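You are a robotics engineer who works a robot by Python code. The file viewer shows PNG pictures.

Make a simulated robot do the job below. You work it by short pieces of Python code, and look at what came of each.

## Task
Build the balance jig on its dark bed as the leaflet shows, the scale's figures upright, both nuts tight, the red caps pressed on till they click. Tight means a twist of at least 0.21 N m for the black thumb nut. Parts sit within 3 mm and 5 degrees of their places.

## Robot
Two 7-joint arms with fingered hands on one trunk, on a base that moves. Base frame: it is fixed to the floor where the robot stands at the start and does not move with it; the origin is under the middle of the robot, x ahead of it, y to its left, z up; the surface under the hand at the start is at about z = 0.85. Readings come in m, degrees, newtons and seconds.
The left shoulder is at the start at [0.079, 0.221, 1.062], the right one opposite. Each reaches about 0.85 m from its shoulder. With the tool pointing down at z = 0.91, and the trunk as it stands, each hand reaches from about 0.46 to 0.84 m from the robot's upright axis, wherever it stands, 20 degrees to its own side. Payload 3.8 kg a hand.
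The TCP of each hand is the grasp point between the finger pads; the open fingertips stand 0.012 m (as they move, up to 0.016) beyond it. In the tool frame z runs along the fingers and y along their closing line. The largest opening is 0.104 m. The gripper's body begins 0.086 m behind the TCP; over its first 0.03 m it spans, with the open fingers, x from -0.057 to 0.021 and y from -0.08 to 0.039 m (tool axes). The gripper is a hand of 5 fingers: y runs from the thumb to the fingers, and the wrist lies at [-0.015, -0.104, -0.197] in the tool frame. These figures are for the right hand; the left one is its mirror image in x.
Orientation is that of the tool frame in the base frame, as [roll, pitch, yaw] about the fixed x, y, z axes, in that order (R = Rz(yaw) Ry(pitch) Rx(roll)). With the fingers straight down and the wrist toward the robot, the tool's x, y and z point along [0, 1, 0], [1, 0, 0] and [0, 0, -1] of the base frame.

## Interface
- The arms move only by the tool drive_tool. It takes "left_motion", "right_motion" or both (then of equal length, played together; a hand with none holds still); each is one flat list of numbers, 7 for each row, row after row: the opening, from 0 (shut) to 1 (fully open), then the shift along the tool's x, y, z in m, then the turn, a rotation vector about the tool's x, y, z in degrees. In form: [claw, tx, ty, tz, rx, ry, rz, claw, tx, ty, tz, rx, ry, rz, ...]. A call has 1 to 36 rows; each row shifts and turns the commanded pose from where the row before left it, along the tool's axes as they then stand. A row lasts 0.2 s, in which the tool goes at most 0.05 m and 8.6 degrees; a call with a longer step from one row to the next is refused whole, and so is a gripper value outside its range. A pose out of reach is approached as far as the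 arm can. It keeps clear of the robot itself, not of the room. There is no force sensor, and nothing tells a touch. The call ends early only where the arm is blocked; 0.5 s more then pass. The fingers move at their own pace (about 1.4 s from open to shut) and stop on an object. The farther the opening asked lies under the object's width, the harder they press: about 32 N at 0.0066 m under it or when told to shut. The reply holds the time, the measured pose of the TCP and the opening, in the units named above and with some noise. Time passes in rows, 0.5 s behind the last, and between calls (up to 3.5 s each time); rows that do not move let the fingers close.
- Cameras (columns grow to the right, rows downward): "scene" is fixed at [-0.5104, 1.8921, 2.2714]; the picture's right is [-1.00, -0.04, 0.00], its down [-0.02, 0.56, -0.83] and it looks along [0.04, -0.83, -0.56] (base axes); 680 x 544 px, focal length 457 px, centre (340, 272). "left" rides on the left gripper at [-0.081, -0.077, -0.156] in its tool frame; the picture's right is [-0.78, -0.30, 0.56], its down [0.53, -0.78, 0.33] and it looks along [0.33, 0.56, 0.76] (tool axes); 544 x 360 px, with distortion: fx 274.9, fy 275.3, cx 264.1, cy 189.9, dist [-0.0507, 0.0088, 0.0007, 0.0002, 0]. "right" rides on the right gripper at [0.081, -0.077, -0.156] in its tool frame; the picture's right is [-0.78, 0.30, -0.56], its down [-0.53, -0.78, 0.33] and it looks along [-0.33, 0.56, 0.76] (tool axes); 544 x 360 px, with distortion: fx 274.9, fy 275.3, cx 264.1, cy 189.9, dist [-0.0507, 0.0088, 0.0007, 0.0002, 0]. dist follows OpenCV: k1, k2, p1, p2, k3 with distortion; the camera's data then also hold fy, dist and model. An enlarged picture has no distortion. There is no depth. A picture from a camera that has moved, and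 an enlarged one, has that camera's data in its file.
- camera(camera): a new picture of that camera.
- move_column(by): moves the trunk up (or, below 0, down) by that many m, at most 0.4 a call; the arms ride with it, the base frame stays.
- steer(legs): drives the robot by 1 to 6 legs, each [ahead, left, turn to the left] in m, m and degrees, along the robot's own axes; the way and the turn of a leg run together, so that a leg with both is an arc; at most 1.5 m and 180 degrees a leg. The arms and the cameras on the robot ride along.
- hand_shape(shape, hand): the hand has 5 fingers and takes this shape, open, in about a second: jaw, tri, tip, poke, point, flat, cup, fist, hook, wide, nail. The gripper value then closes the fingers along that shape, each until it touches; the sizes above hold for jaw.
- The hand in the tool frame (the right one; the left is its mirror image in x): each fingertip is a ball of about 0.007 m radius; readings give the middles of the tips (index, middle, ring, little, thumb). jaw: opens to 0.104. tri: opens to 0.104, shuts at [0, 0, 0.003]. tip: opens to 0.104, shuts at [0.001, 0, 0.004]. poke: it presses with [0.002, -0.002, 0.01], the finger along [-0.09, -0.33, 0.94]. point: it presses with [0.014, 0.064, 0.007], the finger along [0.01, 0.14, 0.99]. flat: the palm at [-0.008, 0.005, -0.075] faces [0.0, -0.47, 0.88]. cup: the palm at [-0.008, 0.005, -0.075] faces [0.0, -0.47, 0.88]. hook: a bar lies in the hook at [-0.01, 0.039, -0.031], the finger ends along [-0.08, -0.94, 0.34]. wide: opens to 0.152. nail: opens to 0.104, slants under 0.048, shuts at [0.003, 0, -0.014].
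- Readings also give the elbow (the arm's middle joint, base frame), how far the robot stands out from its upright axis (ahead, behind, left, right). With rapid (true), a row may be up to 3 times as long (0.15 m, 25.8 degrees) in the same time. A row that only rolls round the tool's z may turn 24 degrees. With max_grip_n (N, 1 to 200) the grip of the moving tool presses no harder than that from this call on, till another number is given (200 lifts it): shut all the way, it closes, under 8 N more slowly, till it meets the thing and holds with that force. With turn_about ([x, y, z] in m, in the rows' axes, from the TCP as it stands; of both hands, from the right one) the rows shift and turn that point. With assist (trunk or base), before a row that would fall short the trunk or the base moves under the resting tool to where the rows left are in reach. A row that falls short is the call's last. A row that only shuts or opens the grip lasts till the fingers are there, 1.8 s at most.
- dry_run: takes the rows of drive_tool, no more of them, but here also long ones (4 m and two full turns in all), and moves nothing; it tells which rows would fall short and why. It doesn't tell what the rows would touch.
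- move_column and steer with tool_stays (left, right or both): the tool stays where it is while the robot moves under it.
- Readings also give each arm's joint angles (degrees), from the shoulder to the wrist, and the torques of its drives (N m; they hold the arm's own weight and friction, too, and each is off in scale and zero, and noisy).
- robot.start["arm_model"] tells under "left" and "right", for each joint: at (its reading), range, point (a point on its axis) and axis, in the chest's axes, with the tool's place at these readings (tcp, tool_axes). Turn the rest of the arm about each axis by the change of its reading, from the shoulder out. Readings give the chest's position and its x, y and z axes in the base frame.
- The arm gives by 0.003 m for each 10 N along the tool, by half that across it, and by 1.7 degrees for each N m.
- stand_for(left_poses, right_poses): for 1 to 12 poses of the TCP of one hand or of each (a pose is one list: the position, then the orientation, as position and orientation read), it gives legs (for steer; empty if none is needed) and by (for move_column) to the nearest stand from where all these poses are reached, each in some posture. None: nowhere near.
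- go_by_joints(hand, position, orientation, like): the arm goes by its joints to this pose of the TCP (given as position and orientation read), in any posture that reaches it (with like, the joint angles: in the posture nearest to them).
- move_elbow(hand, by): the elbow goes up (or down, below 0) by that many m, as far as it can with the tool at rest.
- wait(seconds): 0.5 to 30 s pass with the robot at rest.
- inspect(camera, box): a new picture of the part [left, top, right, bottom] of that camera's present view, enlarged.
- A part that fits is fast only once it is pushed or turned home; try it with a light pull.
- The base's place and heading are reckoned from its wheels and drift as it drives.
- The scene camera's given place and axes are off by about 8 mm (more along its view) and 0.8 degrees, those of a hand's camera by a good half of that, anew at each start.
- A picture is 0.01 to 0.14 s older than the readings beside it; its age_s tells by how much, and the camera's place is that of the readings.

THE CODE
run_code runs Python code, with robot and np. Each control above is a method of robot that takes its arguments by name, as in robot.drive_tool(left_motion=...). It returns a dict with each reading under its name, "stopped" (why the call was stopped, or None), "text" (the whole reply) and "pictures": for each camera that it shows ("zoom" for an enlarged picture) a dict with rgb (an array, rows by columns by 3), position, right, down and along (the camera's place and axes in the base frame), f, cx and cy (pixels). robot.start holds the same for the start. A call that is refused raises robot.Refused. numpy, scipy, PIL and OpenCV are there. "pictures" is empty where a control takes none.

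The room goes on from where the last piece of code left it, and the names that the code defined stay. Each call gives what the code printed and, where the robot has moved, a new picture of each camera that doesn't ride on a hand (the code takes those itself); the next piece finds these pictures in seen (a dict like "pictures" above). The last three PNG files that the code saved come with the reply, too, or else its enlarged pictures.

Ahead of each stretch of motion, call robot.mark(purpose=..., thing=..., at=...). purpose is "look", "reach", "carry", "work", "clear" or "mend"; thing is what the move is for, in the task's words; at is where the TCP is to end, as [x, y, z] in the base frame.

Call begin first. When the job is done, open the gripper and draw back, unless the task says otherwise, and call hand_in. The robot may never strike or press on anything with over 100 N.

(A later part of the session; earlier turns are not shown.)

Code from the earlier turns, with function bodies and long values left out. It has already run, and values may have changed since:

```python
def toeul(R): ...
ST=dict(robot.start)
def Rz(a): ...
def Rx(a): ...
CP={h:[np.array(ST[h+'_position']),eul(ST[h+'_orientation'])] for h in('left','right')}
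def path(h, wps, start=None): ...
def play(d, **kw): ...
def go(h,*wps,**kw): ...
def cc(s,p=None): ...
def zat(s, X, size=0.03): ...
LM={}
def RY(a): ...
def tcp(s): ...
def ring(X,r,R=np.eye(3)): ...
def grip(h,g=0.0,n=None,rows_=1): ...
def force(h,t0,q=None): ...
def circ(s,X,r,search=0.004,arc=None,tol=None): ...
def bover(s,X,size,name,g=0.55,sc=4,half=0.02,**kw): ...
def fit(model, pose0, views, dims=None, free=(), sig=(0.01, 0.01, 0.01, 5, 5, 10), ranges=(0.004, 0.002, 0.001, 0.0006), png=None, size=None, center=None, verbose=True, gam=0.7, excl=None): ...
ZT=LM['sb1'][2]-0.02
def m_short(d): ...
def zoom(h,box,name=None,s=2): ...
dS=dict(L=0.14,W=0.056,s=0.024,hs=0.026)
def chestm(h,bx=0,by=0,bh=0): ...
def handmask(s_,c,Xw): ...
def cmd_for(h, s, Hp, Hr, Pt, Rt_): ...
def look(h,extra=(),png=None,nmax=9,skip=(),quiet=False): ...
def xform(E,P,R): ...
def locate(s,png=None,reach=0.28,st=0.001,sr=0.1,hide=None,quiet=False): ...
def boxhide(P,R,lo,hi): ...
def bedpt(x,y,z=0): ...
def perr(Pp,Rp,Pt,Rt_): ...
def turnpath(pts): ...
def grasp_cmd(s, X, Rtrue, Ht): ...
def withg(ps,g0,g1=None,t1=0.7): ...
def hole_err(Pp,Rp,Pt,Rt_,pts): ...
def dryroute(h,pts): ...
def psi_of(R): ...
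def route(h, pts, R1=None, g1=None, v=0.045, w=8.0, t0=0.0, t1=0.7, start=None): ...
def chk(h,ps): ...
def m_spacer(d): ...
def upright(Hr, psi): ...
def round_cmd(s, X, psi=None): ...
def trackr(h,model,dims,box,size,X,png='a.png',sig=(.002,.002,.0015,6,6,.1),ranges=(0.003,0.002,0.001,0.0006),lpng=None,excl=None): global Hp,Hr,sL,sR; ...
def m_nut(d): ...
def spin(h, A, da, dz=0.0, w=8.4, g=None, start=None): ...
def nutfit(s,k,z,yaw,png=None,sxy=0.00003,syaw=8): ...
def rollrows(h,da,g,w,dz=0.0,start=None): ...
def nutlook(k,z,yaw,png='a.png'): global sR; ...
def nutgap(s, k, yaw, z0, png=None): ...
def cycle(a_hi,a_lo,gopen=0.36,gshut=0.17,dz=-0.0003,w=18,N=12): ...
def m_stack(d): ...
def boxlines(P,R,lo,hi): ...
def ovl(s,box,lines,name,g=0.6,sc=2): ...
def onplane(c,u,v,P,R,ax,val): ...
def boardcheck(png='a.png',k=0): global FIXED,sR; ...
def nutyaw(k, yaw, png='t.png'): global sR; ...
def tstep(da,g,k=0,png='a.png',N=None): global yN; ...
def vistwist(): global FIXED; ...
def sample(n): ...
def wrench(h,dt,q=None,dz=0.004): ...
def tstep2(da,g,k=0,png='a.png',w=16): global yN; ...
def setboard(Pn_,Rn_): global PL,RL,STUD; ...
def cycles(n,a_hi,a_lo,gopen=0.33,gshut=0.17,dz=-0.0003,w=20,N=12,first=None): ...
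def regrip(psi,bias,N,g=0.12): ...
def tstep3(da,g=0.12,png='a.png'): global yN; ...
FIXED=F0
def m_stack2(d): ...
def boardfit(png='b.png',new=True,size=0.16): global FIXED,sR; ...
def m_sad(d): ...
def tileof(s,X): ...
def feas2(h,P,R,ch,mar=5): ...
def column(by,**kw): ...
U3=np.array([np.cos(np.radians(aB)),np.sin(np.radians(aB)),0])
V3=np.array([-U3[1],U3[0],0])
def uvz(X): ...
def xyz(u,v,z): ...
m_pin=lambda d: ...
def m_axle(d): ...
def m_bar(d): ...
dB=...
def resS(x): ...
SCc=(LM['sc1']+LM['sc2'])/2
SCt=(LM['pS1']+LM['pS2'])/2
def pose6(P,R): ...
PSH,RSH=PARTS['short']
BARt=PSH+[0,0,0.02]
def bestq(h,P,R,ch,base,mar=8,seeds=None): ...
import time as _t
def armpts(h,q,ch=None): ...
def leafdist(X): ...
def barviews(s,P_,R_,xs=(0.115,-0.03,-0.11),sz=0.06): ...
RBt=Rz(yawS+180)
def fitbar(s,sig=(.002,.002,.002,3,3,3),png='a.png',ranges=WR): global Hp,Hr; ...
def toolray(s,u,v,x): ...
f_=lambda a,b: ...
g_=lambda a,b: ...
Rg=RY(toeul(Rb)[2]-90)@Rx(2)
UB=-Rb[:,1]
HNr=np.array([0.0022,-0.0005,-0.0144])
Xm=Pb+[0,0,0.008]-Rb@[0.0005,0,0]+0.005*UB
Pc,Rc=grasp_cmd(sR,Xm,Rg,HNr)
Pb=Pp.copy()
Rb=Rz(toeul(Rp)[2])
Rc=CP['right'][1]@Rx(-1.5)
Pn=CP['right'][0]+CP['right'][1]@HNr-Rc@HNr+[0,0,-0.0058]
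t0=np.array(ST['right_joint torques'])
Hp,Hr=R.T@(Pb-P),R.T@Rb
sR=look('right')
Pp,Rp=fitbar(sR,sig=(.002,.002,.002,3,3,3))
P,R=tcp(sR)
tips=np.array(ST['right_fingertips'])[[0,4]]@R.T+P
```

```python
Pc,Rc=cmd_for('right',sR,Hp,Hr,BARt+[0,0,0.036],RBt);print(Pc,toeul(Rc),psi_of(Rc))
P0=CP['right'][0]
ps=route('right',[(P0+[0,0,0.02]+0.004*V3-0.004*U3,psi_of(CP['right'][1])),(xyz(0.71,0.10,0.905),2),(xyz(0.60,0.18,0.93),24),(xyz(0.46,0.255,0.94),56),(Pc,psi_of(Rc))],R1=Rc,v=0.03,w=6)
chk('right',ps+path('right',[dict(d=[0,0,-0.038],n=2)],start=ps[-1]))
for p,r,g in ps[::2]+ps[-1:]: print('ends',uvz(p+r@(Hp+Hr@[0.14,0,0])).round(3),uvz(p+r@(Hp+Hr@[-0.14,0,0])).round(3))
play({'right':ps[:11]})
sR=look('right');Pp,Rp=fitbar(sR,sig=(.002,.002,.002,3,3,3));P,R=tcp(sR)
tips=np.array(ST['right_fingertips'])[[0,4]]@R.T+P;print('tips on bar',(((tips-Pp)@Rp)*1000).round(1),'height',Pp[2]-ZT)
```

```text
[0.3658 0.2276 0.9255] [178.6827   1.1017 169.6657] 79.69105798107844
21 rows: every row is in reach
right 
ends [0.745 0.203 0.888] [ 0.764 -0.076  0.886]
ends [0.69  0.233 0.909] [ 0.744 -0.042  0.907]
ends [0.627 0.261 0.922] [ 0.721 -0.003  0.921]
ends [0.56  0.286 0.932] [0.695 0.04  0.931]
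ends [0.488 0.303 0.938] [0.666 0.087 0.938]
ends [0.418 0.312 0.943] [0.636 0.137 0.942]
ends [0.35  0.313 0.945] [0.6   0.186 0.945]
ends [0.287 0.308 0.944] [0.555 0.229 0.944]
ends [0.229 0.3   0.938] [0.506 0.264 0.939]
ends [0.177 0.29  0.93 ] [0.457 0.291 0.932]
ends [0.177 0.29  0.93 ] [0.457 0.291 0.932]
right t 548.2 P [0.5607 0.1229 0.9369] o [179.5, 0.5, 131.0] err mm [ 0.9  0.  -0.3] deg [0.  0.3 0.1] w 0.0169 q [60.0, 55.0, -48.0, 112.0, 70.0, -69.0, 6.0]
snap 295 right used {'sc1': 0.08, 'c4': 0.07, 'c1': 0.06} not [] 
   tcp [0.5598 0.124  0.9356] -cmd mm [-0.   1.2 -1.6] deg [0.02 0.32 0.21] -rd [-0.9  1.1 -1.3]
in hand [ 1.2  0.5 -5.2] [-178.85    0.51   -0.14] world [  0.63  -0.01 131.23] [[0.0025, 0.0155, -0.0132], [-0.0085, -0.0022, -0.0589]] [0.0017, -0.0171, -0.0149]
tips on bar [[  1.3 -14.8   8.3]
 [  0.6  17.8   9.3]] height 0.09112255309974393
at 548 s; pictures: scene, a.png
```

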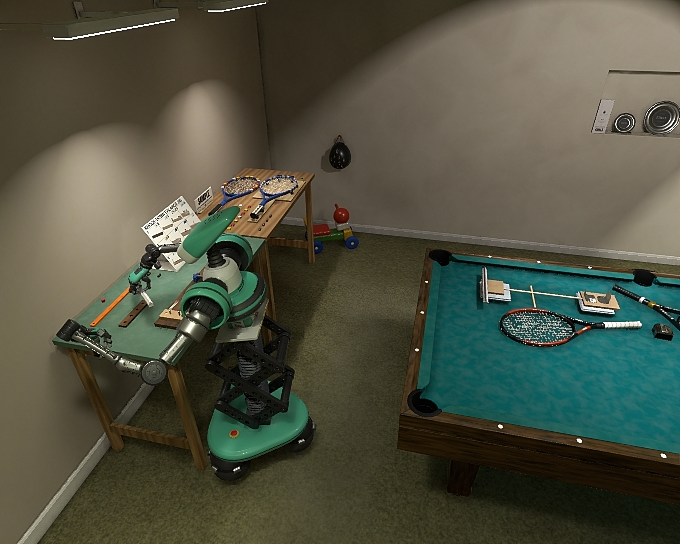

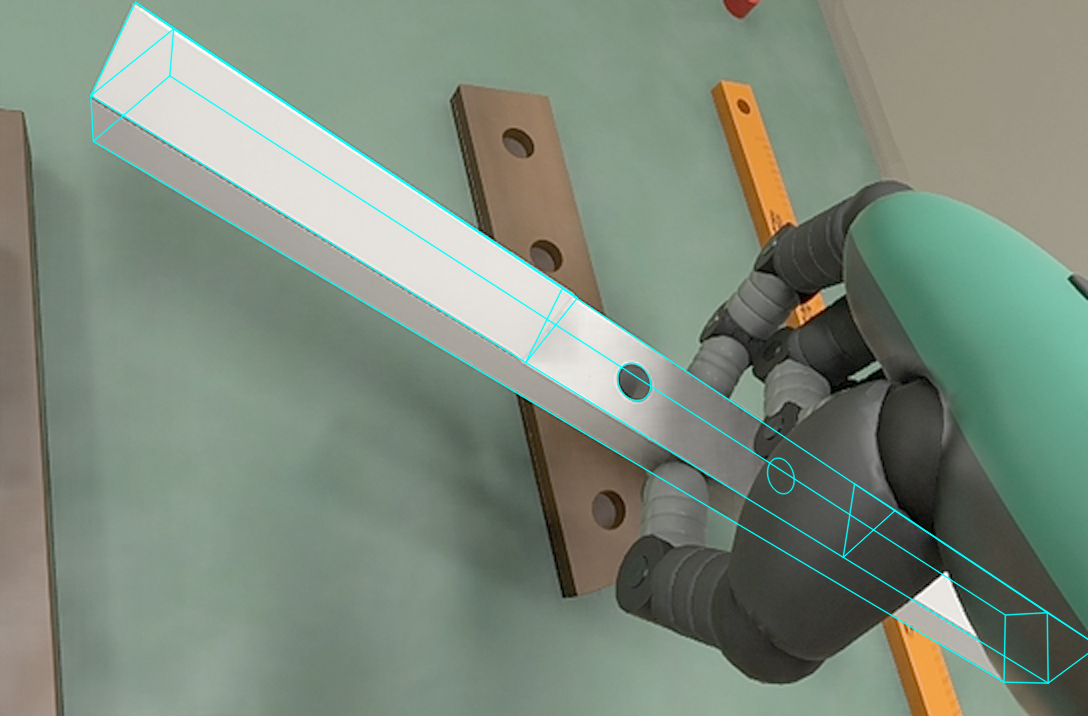

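```python
play({'right':ps[11:]})
FIXED['short']=(m_short,dS)
BOXB=([-0.141,-0.012,0],[0.141,0.012,0.031])
sR=look('right');P,R=tcp(sR);locate(sR,'b.png',hide=boxhide(P+R@Hp,R@Hr,*BOXB))
Pp,Rp=fitbar(sR);HB={'near':[0.024,0,0],'far':[-0.024,0,0]}
perr(Pp,Rp,BARt,RBt);hole_err(Pp,Rp,BARt,RBt,HB)
zoom('scene',[130,260,220,332],'c.png',1.6);
```

```text
right t 550.2 P [0.3651 0.2281 0.9284] o [178.6, 0.8, 169.8] err mm [-0.7  0.5  2.9] deg [0.1 0.3 0.1] w 0.0165 q [53.0, 56.0, -50.0, 140.0, 79.0, -69.0, -8.0]
snap 296 right used {} not [] 
   tcp [0.3638 0.2285 0.9286] -cmd mm [-2.1  0.9  3.1] deg [0.17 0.27 0.1 ] -rd [-1.3  0.4  0.2]
  located: tcp [0.3646 0.2292 0.9287] shift [0.8 0.7 0.2] -cmd [-1.2  1.6  3.2] deg [ 0.15  0.22 -0.02] 4 tiles
in hand [ 2.6  0.2 -5. ] [-179.29    0.51   -0.26] world [ -0.71   0.36 169.92] [[0.0038, 0.015, -0.0134], [-0.0085, -0.0022, -0.0589]] [0.0028, -0.0167, -0.015]
ERR mm [-2.4  0.4 41.9] deg [ 0.63 -0.48  0.08]
   near err mm [-2.4  0.3 41.8]
   far err mm [-2.4  0.4 42.1]
at 550 s; pictures: scene, b.png, a.png, c.png
```

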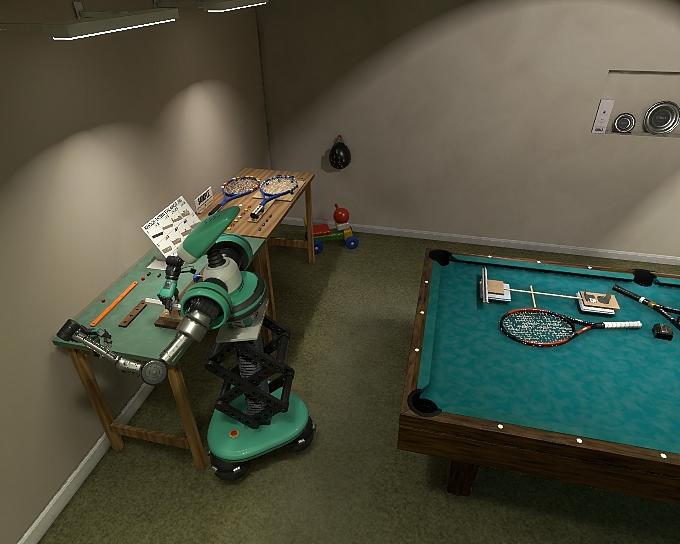

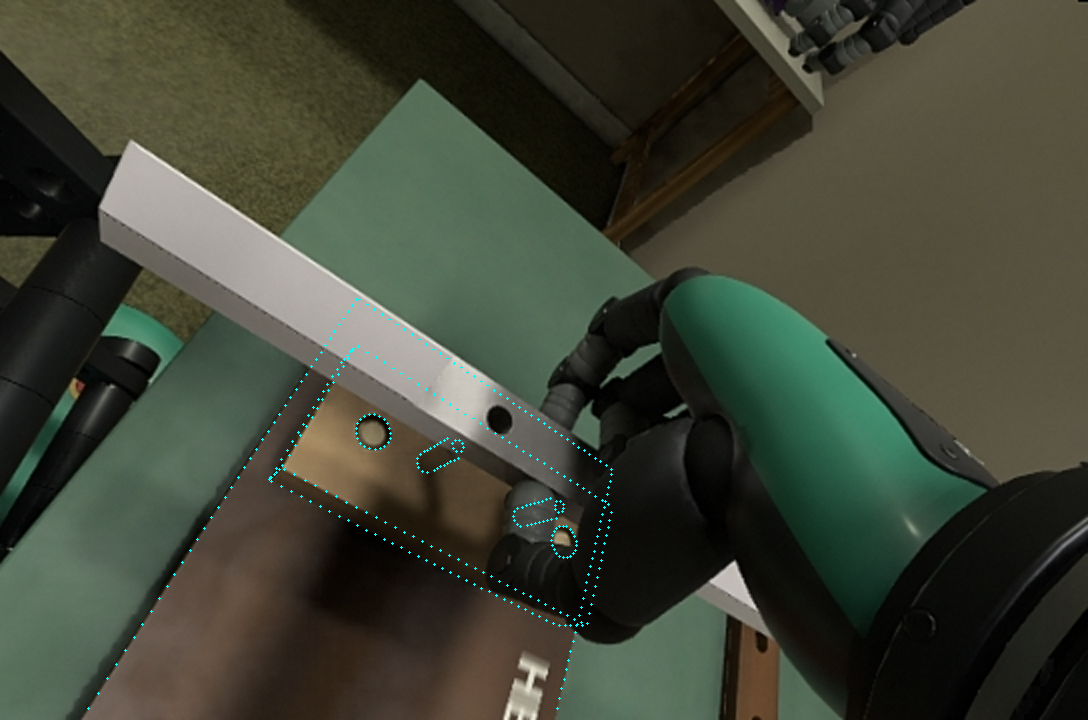

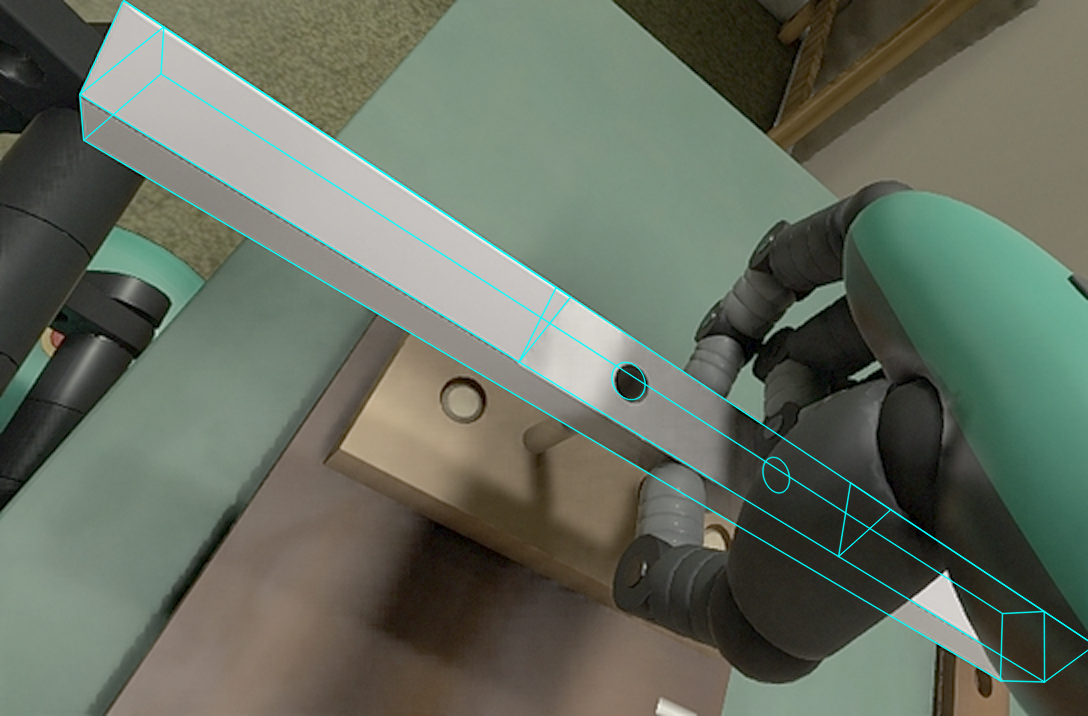

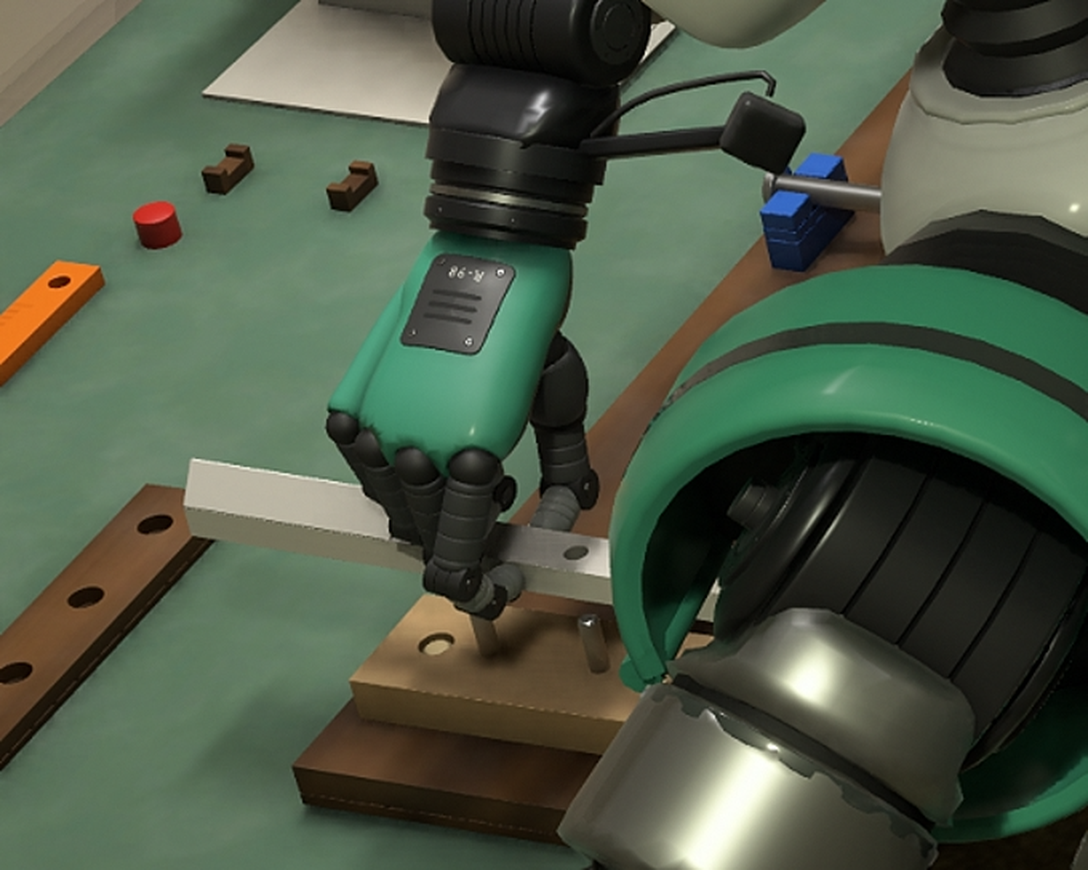

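```python
Pc,Rc=cmd_for('right',sR,Hp,Hr,BARt+[0,0,0.030],RBt);d=Pc-CP['right'][0];print(d*1000)
Pc[0]-=0.0004
go('right',dict(P=Pc,R=Rc,n=3))
def trackbar():
    global sR
    sR=look('right',quiet=True);P,R=tcp(sR);locate(sR,hide=boxhide(P+R@Hp,R@Hr,*BOXB))
    Pp,Rp=fitbar(sR);perr(Pp,Rp,BARt,RBt);hole_err(Pp,Rp,BARt,RBt,HB)
    X=Pp+Rp@[0.024,0,dB['h']];r=circ(sR,X,0.0046,0.0015)
    if r is not None: print('hole by its rim',((r[0]-X)*1000).round(2),r[1])
    pn=BARt+RBt@[0.024,0,0]
    bover(sR,pn+[0,0,0.022],0.05,'b.png',sc=3,half=0.035,lines=[ring(pn,0.004),ring(pn+[0,0,0.023],0.004),ring(X,0.0046)])
    return Pp,Rp
Pp,Rp=trackbar()
```

```text
[  2.3788  -0.4313 -11.9637]
right t 551.2 P [0.3685 0.2264 0.9155] o [179.1, 0.8, 169.7] err mm [ 0.7 -0.7  2. ] deg [ 0.3 -0.1  0.1] w 0.0165 q [52.0, 56.0, -51.0, 138.0, 77.0, -68.0, -9.0]
  located: tcp [0.3675 0.2266 0.915 ] shift [-0.  -0.  -0.2] -cmd [-0.3 -0.6  1.5] deg [ 0.3  -0.07  0.19] 4 tiles
in hand [ 2.5  0.1 -5.3] [-179.32    0.36   -0.19] world [ -0.23   0.4  169.98] [[0.0038, 0.015, -0.0134], [-0.0085, -0.0022, -0.0589]] [0.0028, -0.0167, -0.015]
ERR mm [ 0.5 -2.4 28.5] deg [ 0.15 -0.43  0.14]
   near err mm [ 0.5 -2.4 28.4]
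   far err mm [ 0.6 -2.3 28.7]
hole by its rim [ 0.77 -0.4   0.  ] 0.0047396547666045145
at 551 s; pictures: scene, a.png, b.png
```

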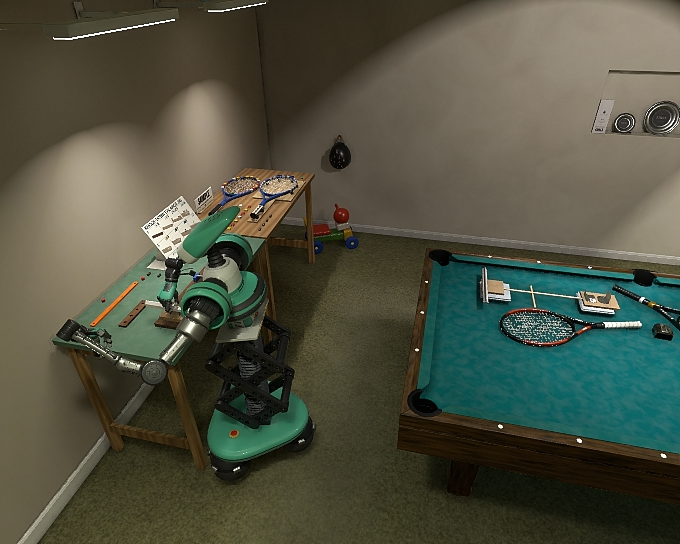

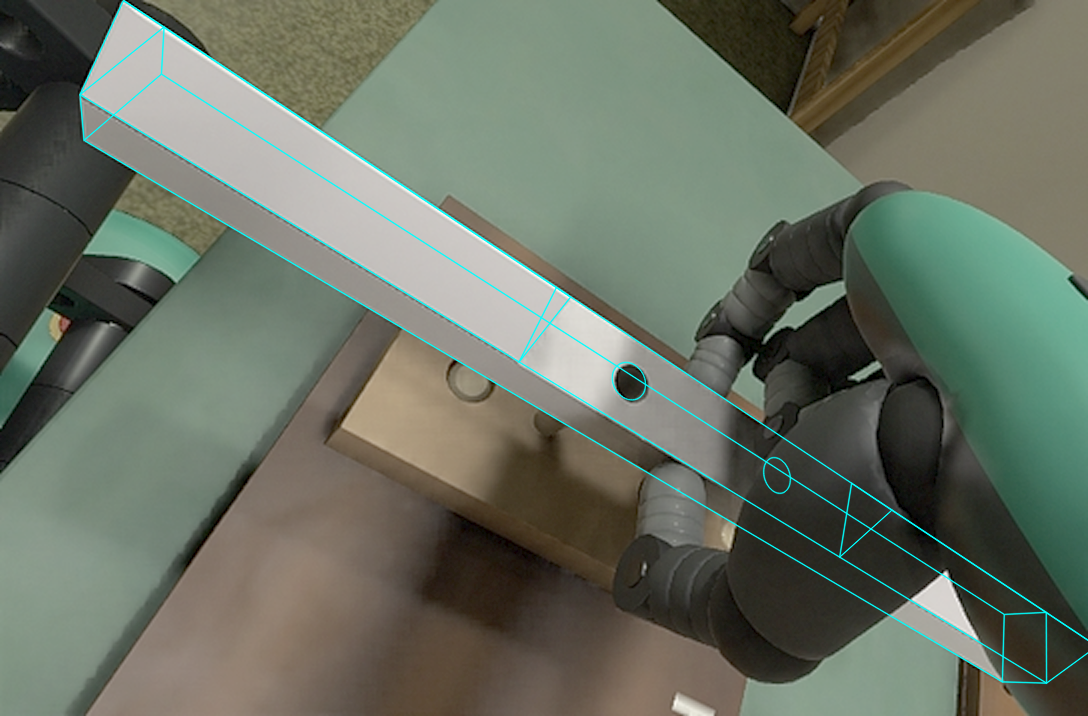

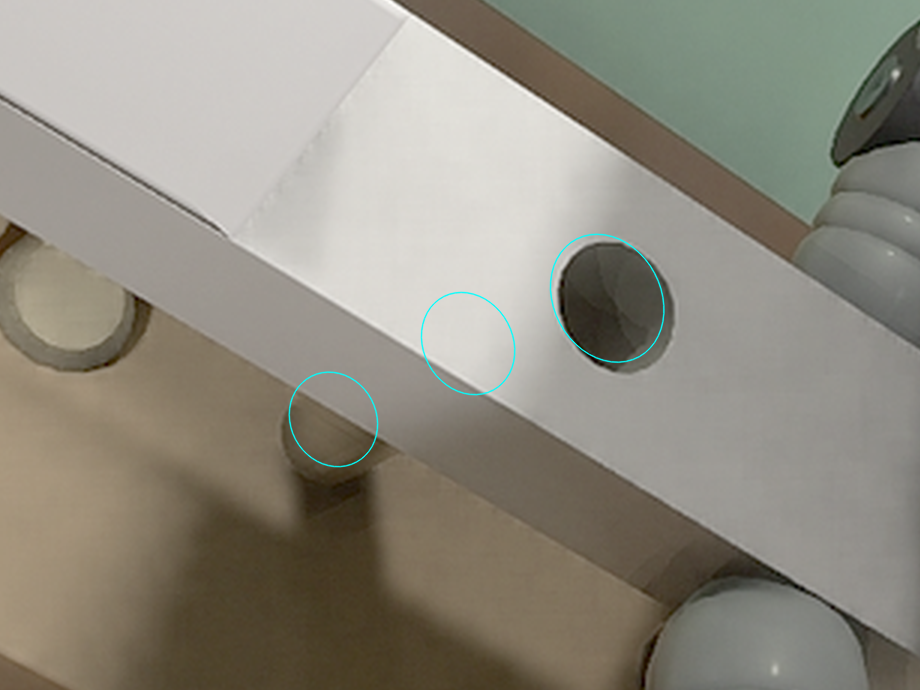

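```python
def fitshort(s,png='c.png'):
    P,R=tcp(s);hd=boxhide(P+R@Hp,R@Hr,*BOXB);C=cc(s)['position']
    ex=lambda s_,c_,Xw:handmask(s_,c_,Xw)|hd(Xw,C)
    vs=[]
    for x,y in ((-0.045,-0.012),(0.0,-0.02),(0.05,-0.015)):
        t=zat(s,PSH+RSH@[x,y,0.02],0.05)
        if t is not None and all(t is not o[1] for o in vs): vs.append((s,t))
    Ps,Rs,_=fit(m_short,(PSH,RSH),vs,dS,sig=(.002,.002,.0007,.2,.2,1),ranges=(0.003,0.002,0.001,0.0006),excl=ex,png=png)
    pn=Ps+Rs@[-0.024,0,0.02]
    bover(s,pn+[0,0,0.01],0.05,'b.png',sc=3,half=0.045,lines=[ring(pn,0.004),ring(pn+[0,0,0.023],0.004)]+[np.array([e[1],e[2]]) for e in xform(m_short(dS),Ps,Rs) if e[0]=='l']+[ring(e[1],e[2]) for e in xform(m_short(dS),Ps,Rs) if e[0]=='c'])
    return Ps,Rs
Ps,Rs=fitshort(sR)
print(m_short(dS)[-10:])
```

```text
fit P [0.3642 0.2279 0.8715] rpy [-0.09 -0.08 -9.77] moved mm [-0.2 -1.4 -0.2] deg [ 0.1 -0.1  0.4] sd [0.06 0.07 0.23] [0.09 0.1  0.05] {}
[('l', array([ 0.07 , -0.028,  0.   ]), array([ 0.07 , -0.028,  0.02 ]), [array([1., 0., 0.]), array([-0., -1., -0.])]), ('l', array([0.07 , 0.028, 0.   ]), array([0.07 , 0.028, 0.02 ]), [array([1., 0., 0.]), array([0., 1., 0.])]), ('c', array([0.048, 0.   , 0.02 ]), 0.0068, array([0., 0., 1.]), False), ('s', array([0.024, 0.   , 0.022]), array([0.024, 0.   , 0.044]), 0.004), ('c', array([0.024, 0.   , 0.046]), 0.0022, array([0., 0., 1.]), False), ('a', array([0.024, 0.   , 0.02 ]), 0.004, array([0., 0., 1.])), ('c', array([-0.048,  0.   ,  0.02 ]), 0.0068, array([0., 0., 1.]), False), ('s', array([-0.024,  0.   ,  0.022]), array([-0.024,  0.   ,  0.044]), 0.004), ('c', array([-0.024,  0.   ,  0.046]), 0.0022, array([0., 0., 1.]), False), ('a', array([-0.024,  0.   ,  0.02 ]), 0.004, array([0., 0., 1.]))]
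at 551 s; pictures: b.png
```

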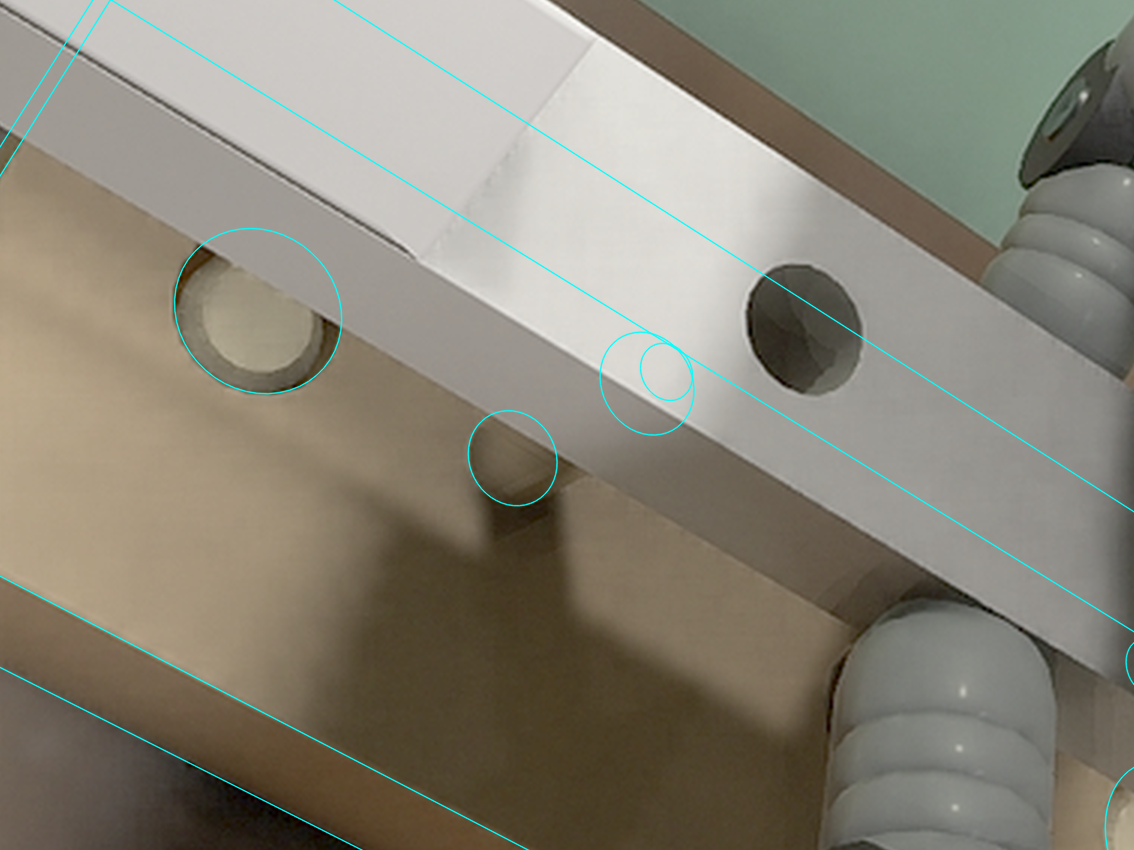

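```python
t0=np.array(ST['right_joint torques'])
go('right',dict(d=[-0.001,0.0009,-0.0015],R=Rz(0.2)@CP['right'][1],n=1),dict(d=[0,0,-0.008],n=3,ease=False))
print(force('right',t0))
def trackbar():
    global sR
    sR=look('right',quiet=True);Pp,Rp=fitbar(sR);Ps,Rs=fitshort(sR)
    Pt=Ps+Rs@[0,0,0.02];Rt_=Rs@Rz(180);Pp=Pp-Rp@[0.0006,0,0];perr(Pp,Rp,Pt,Rt_);hole_err(Pp,Rp,Pt,Rt_,HB)
    return Pp,Rp
Pp,Rp=trackbar()
```

```text
right t 552.3 P [0.3672 0.2271 0.9046] o [179.1, 0.8, 169.8] err mm [ 0.4 -0.9  0.6] deg [ 0.3 -0.1  0. ] w 0.0165 q [51.0, 56.0, -52.0, 138.0, 76.0, -67.0, -9.0]
[-0.5081 -1.3645  0.8845]
in hand [ 2.5  0.  -5.4] [-179.49    1.24   -0.2 ] world [ -0.35  -0.45 169.98] [[0.0038, 0.015, -0.0134], [-0.0085, -0.0022, -0.0589]] [0.0028, -0.0167, -0.015]
fit P [0.3646 0.2278 0.8714] rpy [-0.13 -0.07 -9.76] moved mm [ 0.1 -1.5 -0.3] deg [ 0.  -0.   0.4] sd [0.08 0.1  0.33] [0.09 0.1  0.06] {}
ERR mm [-0.1 -0.  18.1] deg [ 0.56  0.43 -0.26]
   near err mm [-0.1  0.1 18.3]
   far err mm [-0.1 -0.1 17.9]
at 552 s; pictures: scene, a.png, b.png
```

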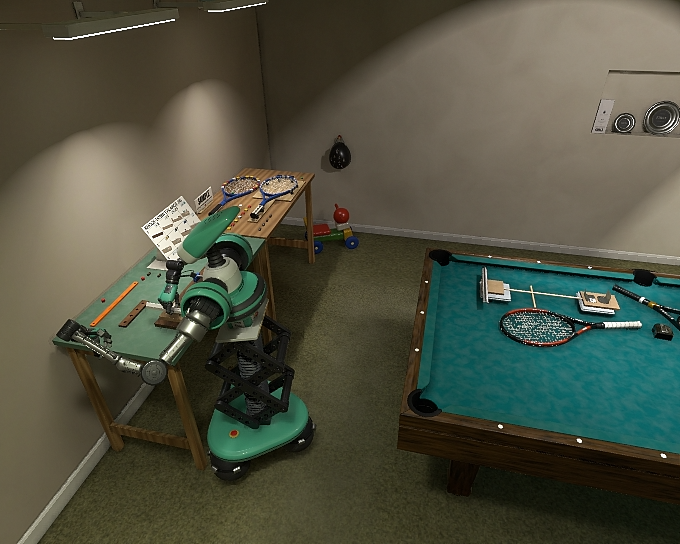

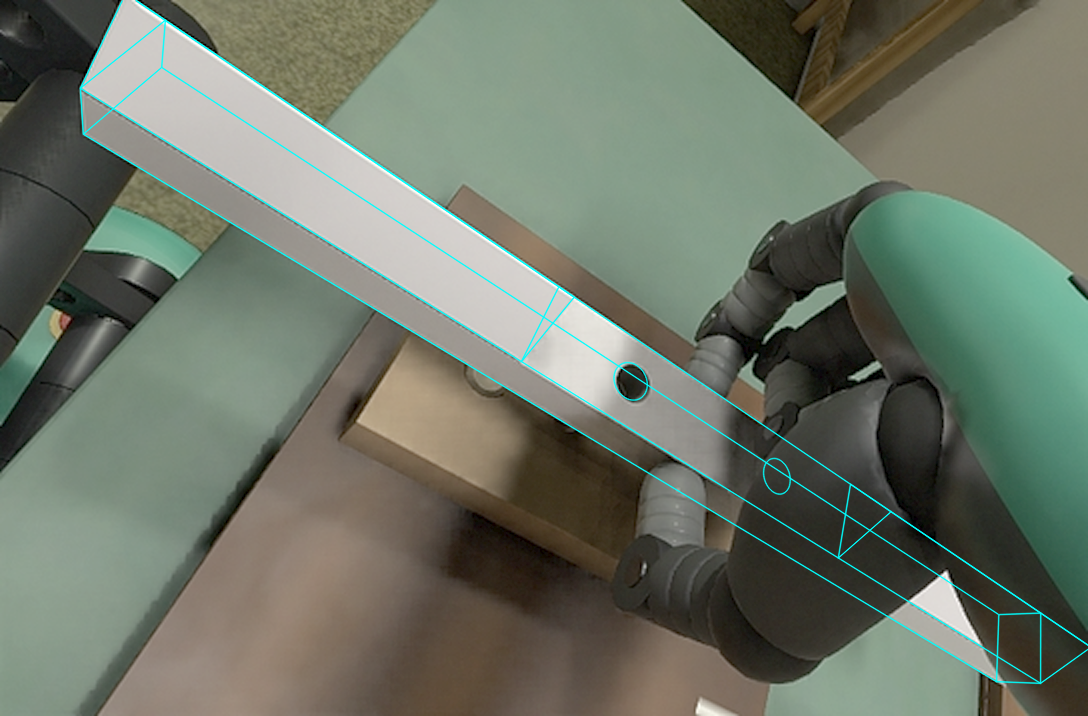

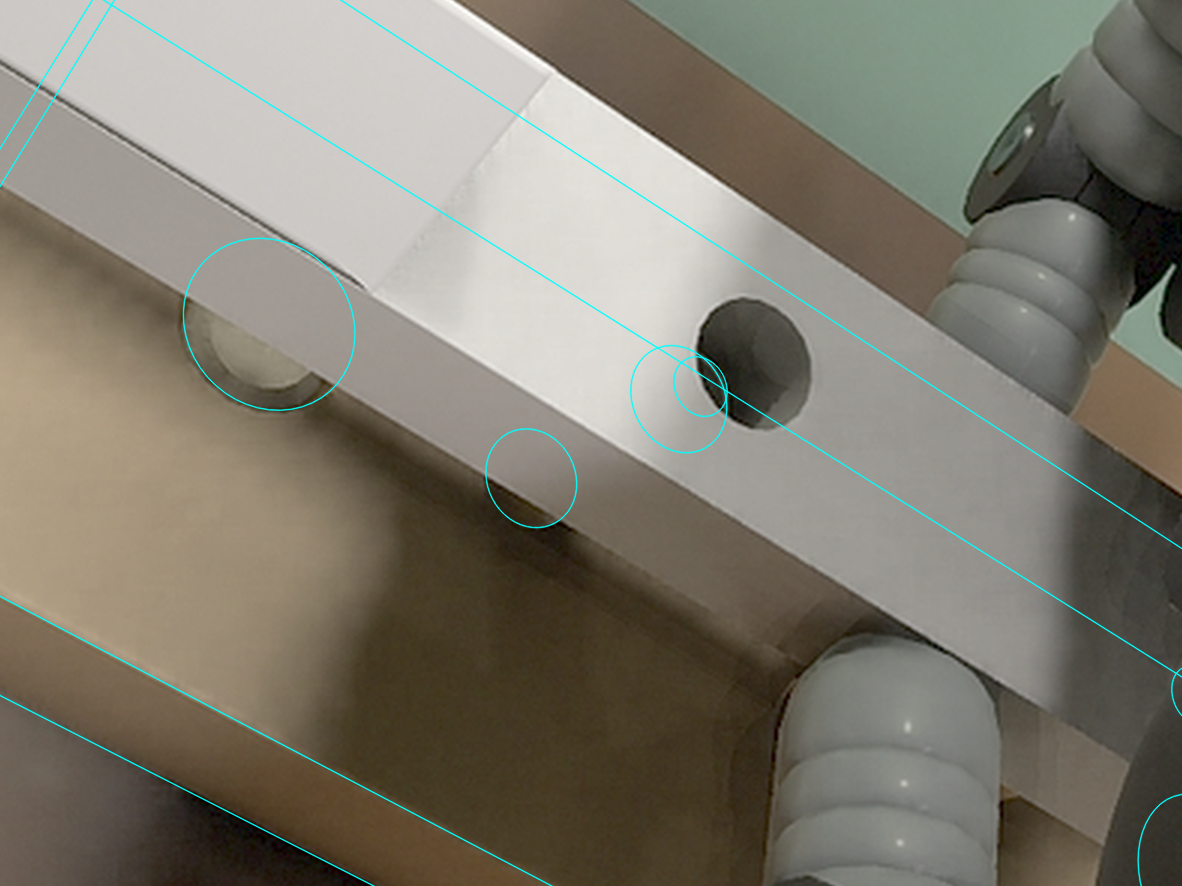

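```python
go('right',dict(d=[0,0,-0.0178],n=4))
print(force('right',t0))
Pp,Rp=trackbar()
zoom('scene',[140,280,200,328],'c.png',1.6);
```

```text
right t 553.4 P [0.3663 0.2282 0.8878] o [179.2, 0.6, 169.7] err mm [-0.5  0.2  1.6] deg [ 0.2  0.1 -0.1] w 0.0165 q [49.0, 57.0, -54.0, 138.0, 73.0, -66.0, -10.0]
[-0.5628 -0.3469  0.1965]
in hand [ 2.5  0.1 -5.1] [-179.23    0.08   -0.21] world [ -0.03   0.61 169.89] [[0.0038, 0.015, -0.0134], [-0.0085, -0.0022, -0.0589]] [0.0028, -0.0167, -0.015]
fit P [0.3643 0.2279 0.8715] rpy [  0.07  -0.05 -10.09] moved mm [-0.2 -1.4 -0.2] deg [ 0.2 -0.1  0.1] sd [0.08 0.08 0.29] [0.09 0.1  0.06] {}
ERR mm [-0.2  0.3  1.4] deg [-0.14 -0.55 -0.02]
   near err mm [-0.2  0.3  1.2]
   far err mm [-0.2  0.3  1.6]
at 553 s; pictures: scene, a.png, b.png, c.png
```

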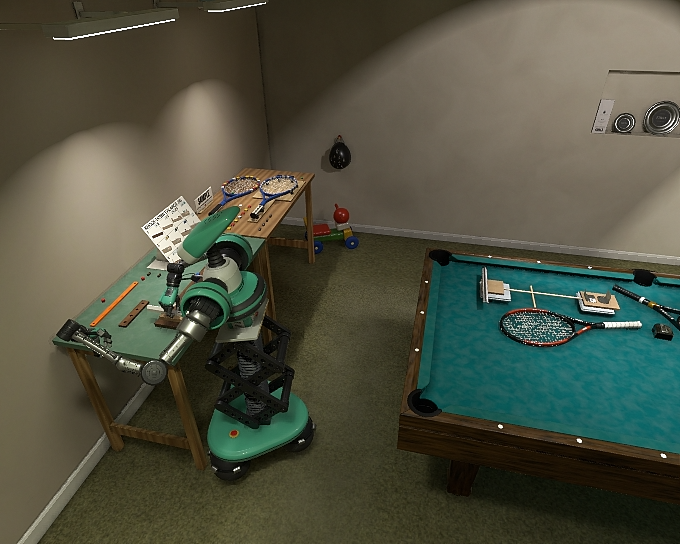

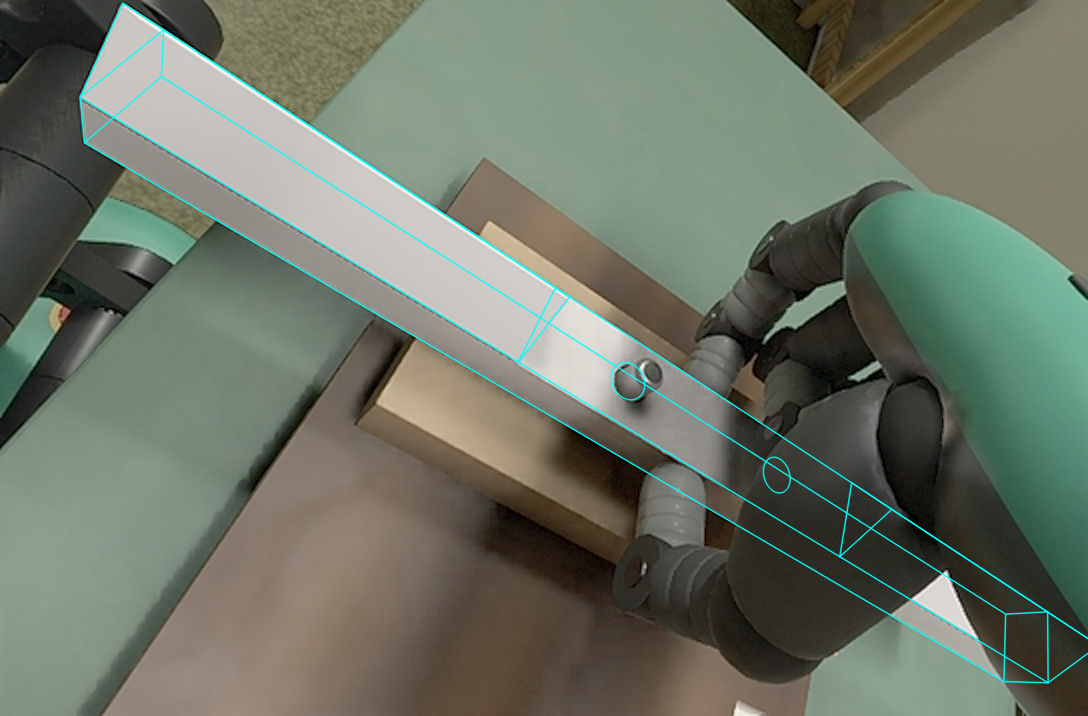

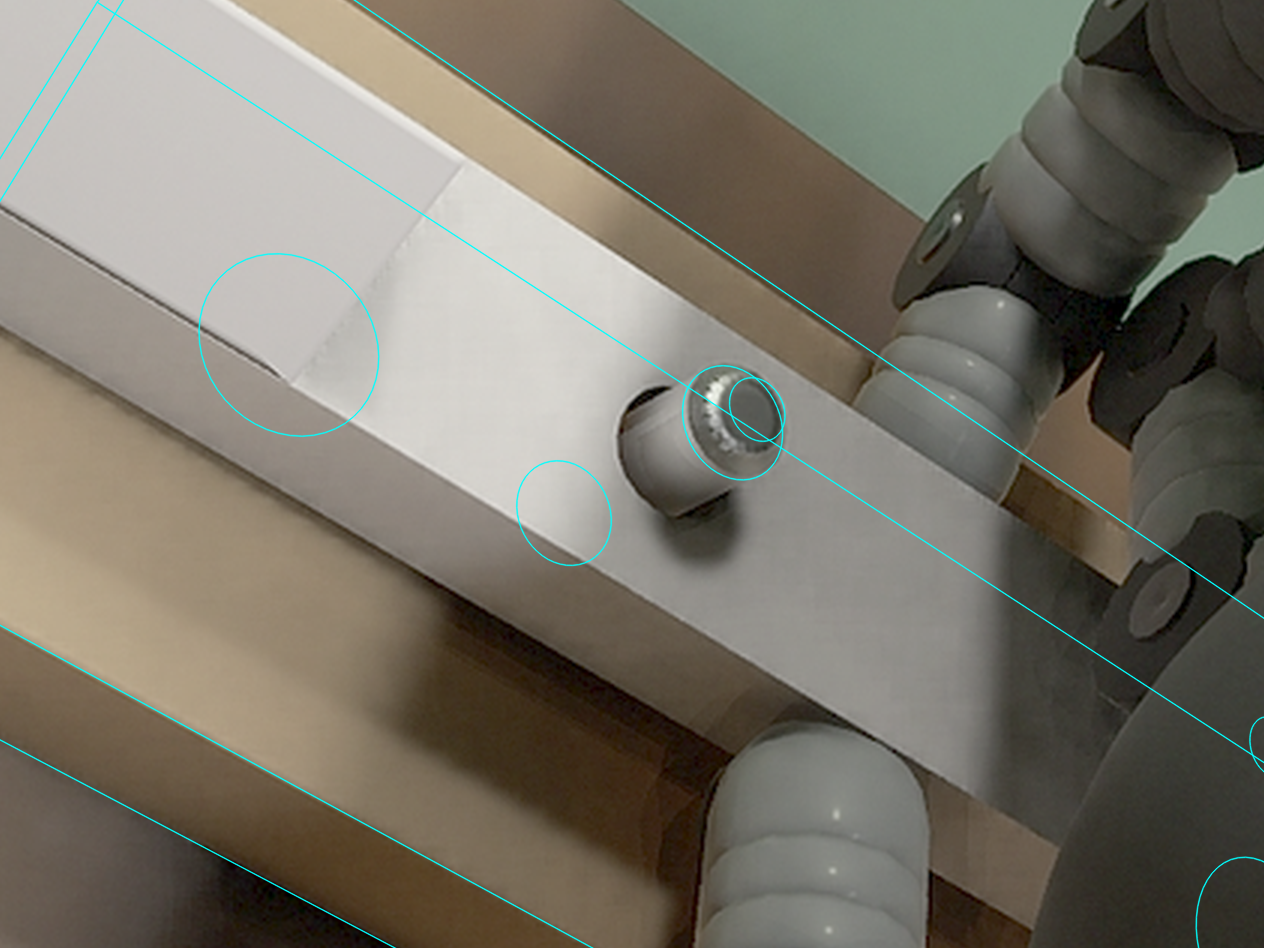

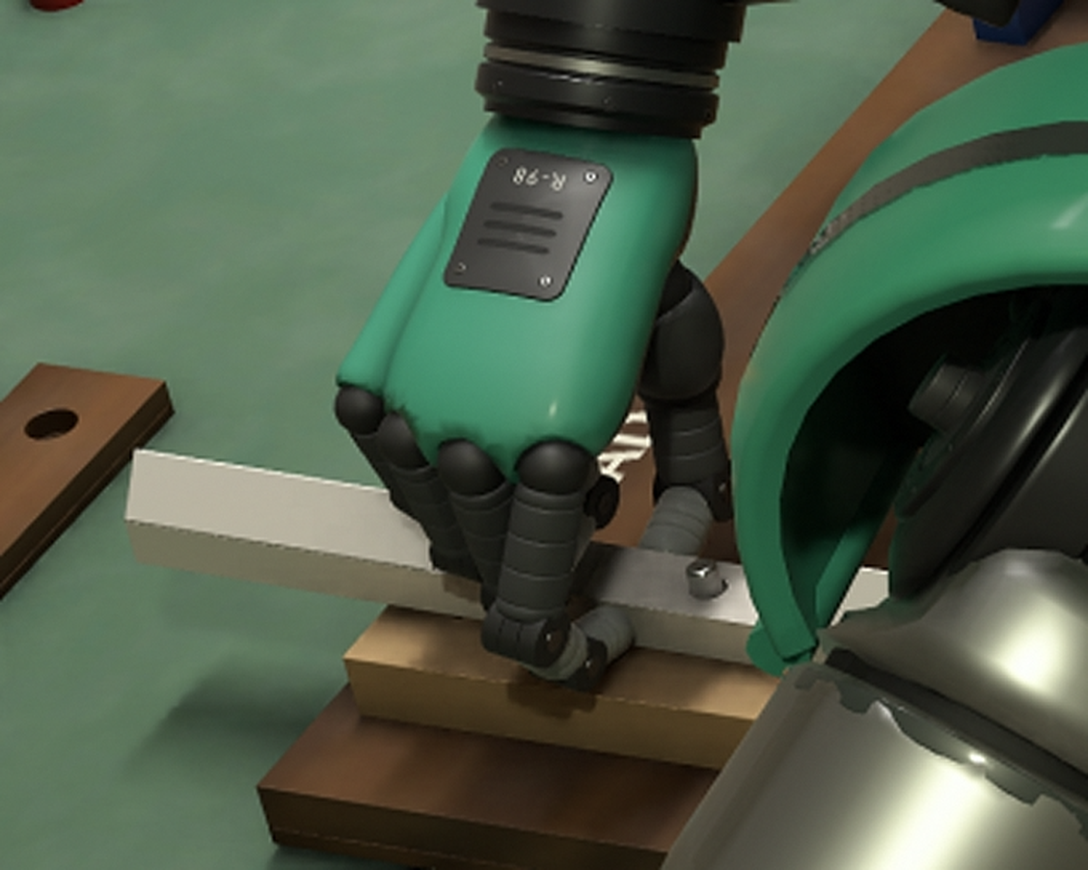

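```python
tt=_t.time()
BP=[BARt+RSH@[-0.024,0,0.0148],BARt+RSH@[0.024,0,0.0148]]
def capP(n): return np.r_[LM[n][:2],0.8425]
zS=0.8815-0.007
TK={'scpick':[('left',np.array([SCc[0],SCc[1],0.843]),[-9.5])],'scplace':[('left',np.array([SCt[0],SCt[1],0.866]),[-10.6])],
 'c1L':[('left',capP('c1'),[-50,-75])],'c4L':[('left',capP('c4'),[-45,-80])],'c2L':[('left',capP('c2'),[-35,-60])],'c2R':[('right',capP('c2'),[10,30])],'c3R':[('right',capP('c3'),[-10,-40,15])],'c3L':[('left',capP('c3'),[-35])],
 'pS2R':[('right',np.r_[LM['pS2'][:2],zS],[-80,-100])],'pS1R':[('right',np.r_[LM['pS1'][:2],zS],[30,70])],'pS1L':[('left',np.r_[LM['pS1'][:2],zS],[-30,-70])],
 'bpR':[('right',BP[1]-[0,0,0.007],[79.4])],'bpL':[('left',BP[0]-[0,0,0.007],[-100.6])]}
def score(b,hh):
    ch=chestm(hh,*b);o={}
    for k,v in TK.items():
        h,P_,pss=v[0];m=-1
        for ps_ in pss:
            r=bestq(h,P_,RY(ps_),ch,np.array(b),mar=3)
            if r is not None: m=max(m,r[0])
            if m>15: break
        o[k]=int(m)
    return o
print(' '*26,*['%7s'%k for k in TK])
for b in ((0.0,0.18,-25),(0.0,0.18,-15),(0.0,0.12,-12),(-0.02,0.12,-20),(0.02,0.2,-20),(0.04,0.279,-0.2),(0.0,0.06,-5)):
    for hh in (0.03,0.08,0.14,0.2):
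        o=score(b,hh);print('%-20s %.2f '%(b,hh),*['%7s'%('-' if v<0 else v) for v in o.values()])
print(_t.time()-tt)
```

```text
scpick scplace     c1L     c4L     c2L     c2R     c3R     c3L    pS2R    pS1R    pS1L     bpR     bpL
(0.0, 0.18, -25)     0.03       50       7      43      61      41       -      24      31       3      11       -      28       -
(0.0, 0.18, -25)     0.08       53      13      23      58       -       -       -      21       5      16       -      28       -
(0.0, 0.18, -25)     0.14       51      20       -      47       -       -       -       -      13      24       -      27       6
(0.0, 0.18, -25)     0.20        -      19       -       -       -       -       -       -      22      24      10      24      16
(0.0, 0.18, -15)     0.03       46      11       -      59       -       -      46       -       -       3       -      35       -
(0.0, 0.18, -15)     0.08       40      13       -      49       -       -      40       -       -       8       -      39       5
(0.0, 0.18, -15)     0.14       23      12       -       -       -       -       -       -      10      17       5      39      13
(0.0, 0.18, -15)     0.20        -      20       -       -       -       -       -       -      15      19      16      35      24
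(0.0, 0.12, -12)     0.03       51      10       -      51       -       -      46      17       -       5       -      34       -
(0.0, 0.12, -12)     0.08       45      16       -      37       -       -      41       -       -      10       -      33       6
(0.0, 0.12, -12)     0.14       34      19       -       -       -       -      30       -       3      18       -      32      14
(0.0, 0.12, -12)     0.20        -      19       -       -       -       -       -       -      12      22      13      29      25
(-0.02, 0.12, -20)   0.03       50       9       -      52       -       -      24      32       -      15       -      22       -
(-0.02, 0.12, -20)   0.08       57      14       -      40       -       -       -      23       4      20       -      22       5
(-0.02, 0.12, -20)   0.14       42      21       -       -       -       -       -       -       9      20       -      21      13
(-0.02, 0.12, -20)   0.20        -      24       -       -       -       -       -       -      20      29      11      17      23
(0.02, 0.2, -20)     0.03       51       9      47      63      36       -      42      16       -       -       -      33       -
(0.02, 0.2, -20)     0.08       49      12      31      64       -       -      36       -       -       7       -      37       -
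(0.02, 0.2, -20)     0.14       41      11       -      50       -       -       -       -      11      16       -      38       6
(0.02, 0.2, -20)     0.20        -      17       -       -       -       -       -       -      16      17      13      35      17
(0.04, 0.279, -0.2)  0.03        -       -       -      49       -      45      57       -       -       -      12       6      12
(0.04, 0.279, -0.2)  0.08        -       -       -      42       -      26      65       -       -       -      16      11      17
(0.04, 0.279, -0.2)  0.14        -       -       -       -       -       -      63       -       3       -      23      19      24
(0.04, 0.279, -0.2)  0.20        -       -       -       -       -       -      42       -      14      10      33      29      34
(0.0, 0.06, -5)      0.03       47       -       -      24       -       -      52      18       -       7       -      31       8
(0.0, 0.06, -5)      0.08       41       -       -       -       -       -      47       -       -      12       -      31      13
(0.0, 0.06, -5)      0.14       24       -       -       -       -       -      39       -       2      16       -      30      21
(0.0, 0.06, -5)      0.20        -       -       -       -       -       -       -       -       8      26      14      26      31
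27.718021631240845
at 553 s; pictures: none, as the robot has not moved
```

```python
tt=_t.time()
TK={'scpick':[('left',np.array([SCc[0],SCc[1],0.843]),[-9.5])],'scplace':[('left',np.array([SCt[0],SCt[1],0.866]),[-10.6])],
 'c1L':[('left',capP('c1'),[-5,-25])],'c4L':[('left',capP('c4'),[-45])],'c2L':[('left',capP('c2'),[-30])],'c2R':[('right',capP('c2'),[12])],'c3R':[('right',capP('c3'),[-10])],
 'pS2R':[('right',np.r_[LM['pS2'][:2],zS],[-78])],'pS1R':[('right',np.r_[LM['pS1'][:2],zS],[50,80,110])],'pS1L':[('left',np.r_[LM['pS1'][:2],zS],[-70,-110,-150])],
 'bp0L':[('left',BP[0]-[0,0,0.007],[-100.6])],'bp1L':[('left',BP[1]-[0,0,0.007],[-100.6])]}
print(' '*26,*['%7s'%k for k in TK])
for b in ((0.02,0.2,-12),(0.02,0.15,-12),(0.03,0.17,-18),(0.01,0.16,-8),(0.03,0.12,-10),(0.03,0.2,-25)):
    for hh in (0.06,0.09,0.12):
        o=score(b,hh);print('%-20s %.2f '%(b,hh),*['%7s'%('-' if v<0 else v) for v in o.values()])
print(_t.time()-tt)
```

```text
scpick scplace     c1L     c4L     c2L     c2R     c3R    pS2R    pS1R    pS1L    bp0L    bp1L
(0.02, 0.2, -12)     0.06       36       6      51      60       -       -      54       -      13      22       -      12
(0.02, 0.2, -12)     0.09       32       7      42      52       -       -      51       -      17      26       5      15
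(0.02, 0.2, -12)     0.12       26       8      28      43       -       -      47       -      21      15       9      19
(0.02, 0.15, -12)    0.06       46      12      51      57       -       -      50       -      16      16       -      10
(0.02, 0.15, -12)    0.09       42      13      43      49       -       -      47       -      20      19       4      13
(0.02, 0.15, -12)    0.12       38      13      29      39       -       -      43       -      24      23       8      17
(0.03, 0.17, -18)    0.06       49      10      62      63      37       -      43       -      18      11       -       4
(0.03, 0.17, -18)    0.09       51      13      58      61       -       -      40       -      21      15       -       7
(0.03, 0.17, -18)    0.12       48      13      50      56       -       -      35       -      25      19       -      11
(0.01, 0.16, -8)     0.06       34       9      37      46       -       -      55       -      14      22       5      16
(0.01, 0.16, -8)     0.09       30       9       -      36       -       -      53       -      18      26       9      19
(0.01, 0.16, -8)     0.12       23       9       -       -       -       -      49       -      22      15      13      23
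(0.03, 0.12, -10)    0.06       49       -      52      56       -       -      52       -      15      12       -       9
(0.03, 0.12, -10)    0.09       46       -      44      48       -       -      50       -      18      16       3      12
(0.03, 0.12, -10)    0.12       42       -      30      37       -       -      47       -      23      20       7      16
(0.03, 0.2, -25)     0.06       49       9      62      63      47       -      31       -      22      10       -       -
(0.03, 0.2, -25)     0.09       51      13      66      62      37       -      26       -      25      14       -       3
(0.03, 0.2, -25)     0.12       55      14      60      59       -       -       -       3      18      18       -       7
7.574911117553711
at 553 s; pictures: none, as the robot has not moved
```

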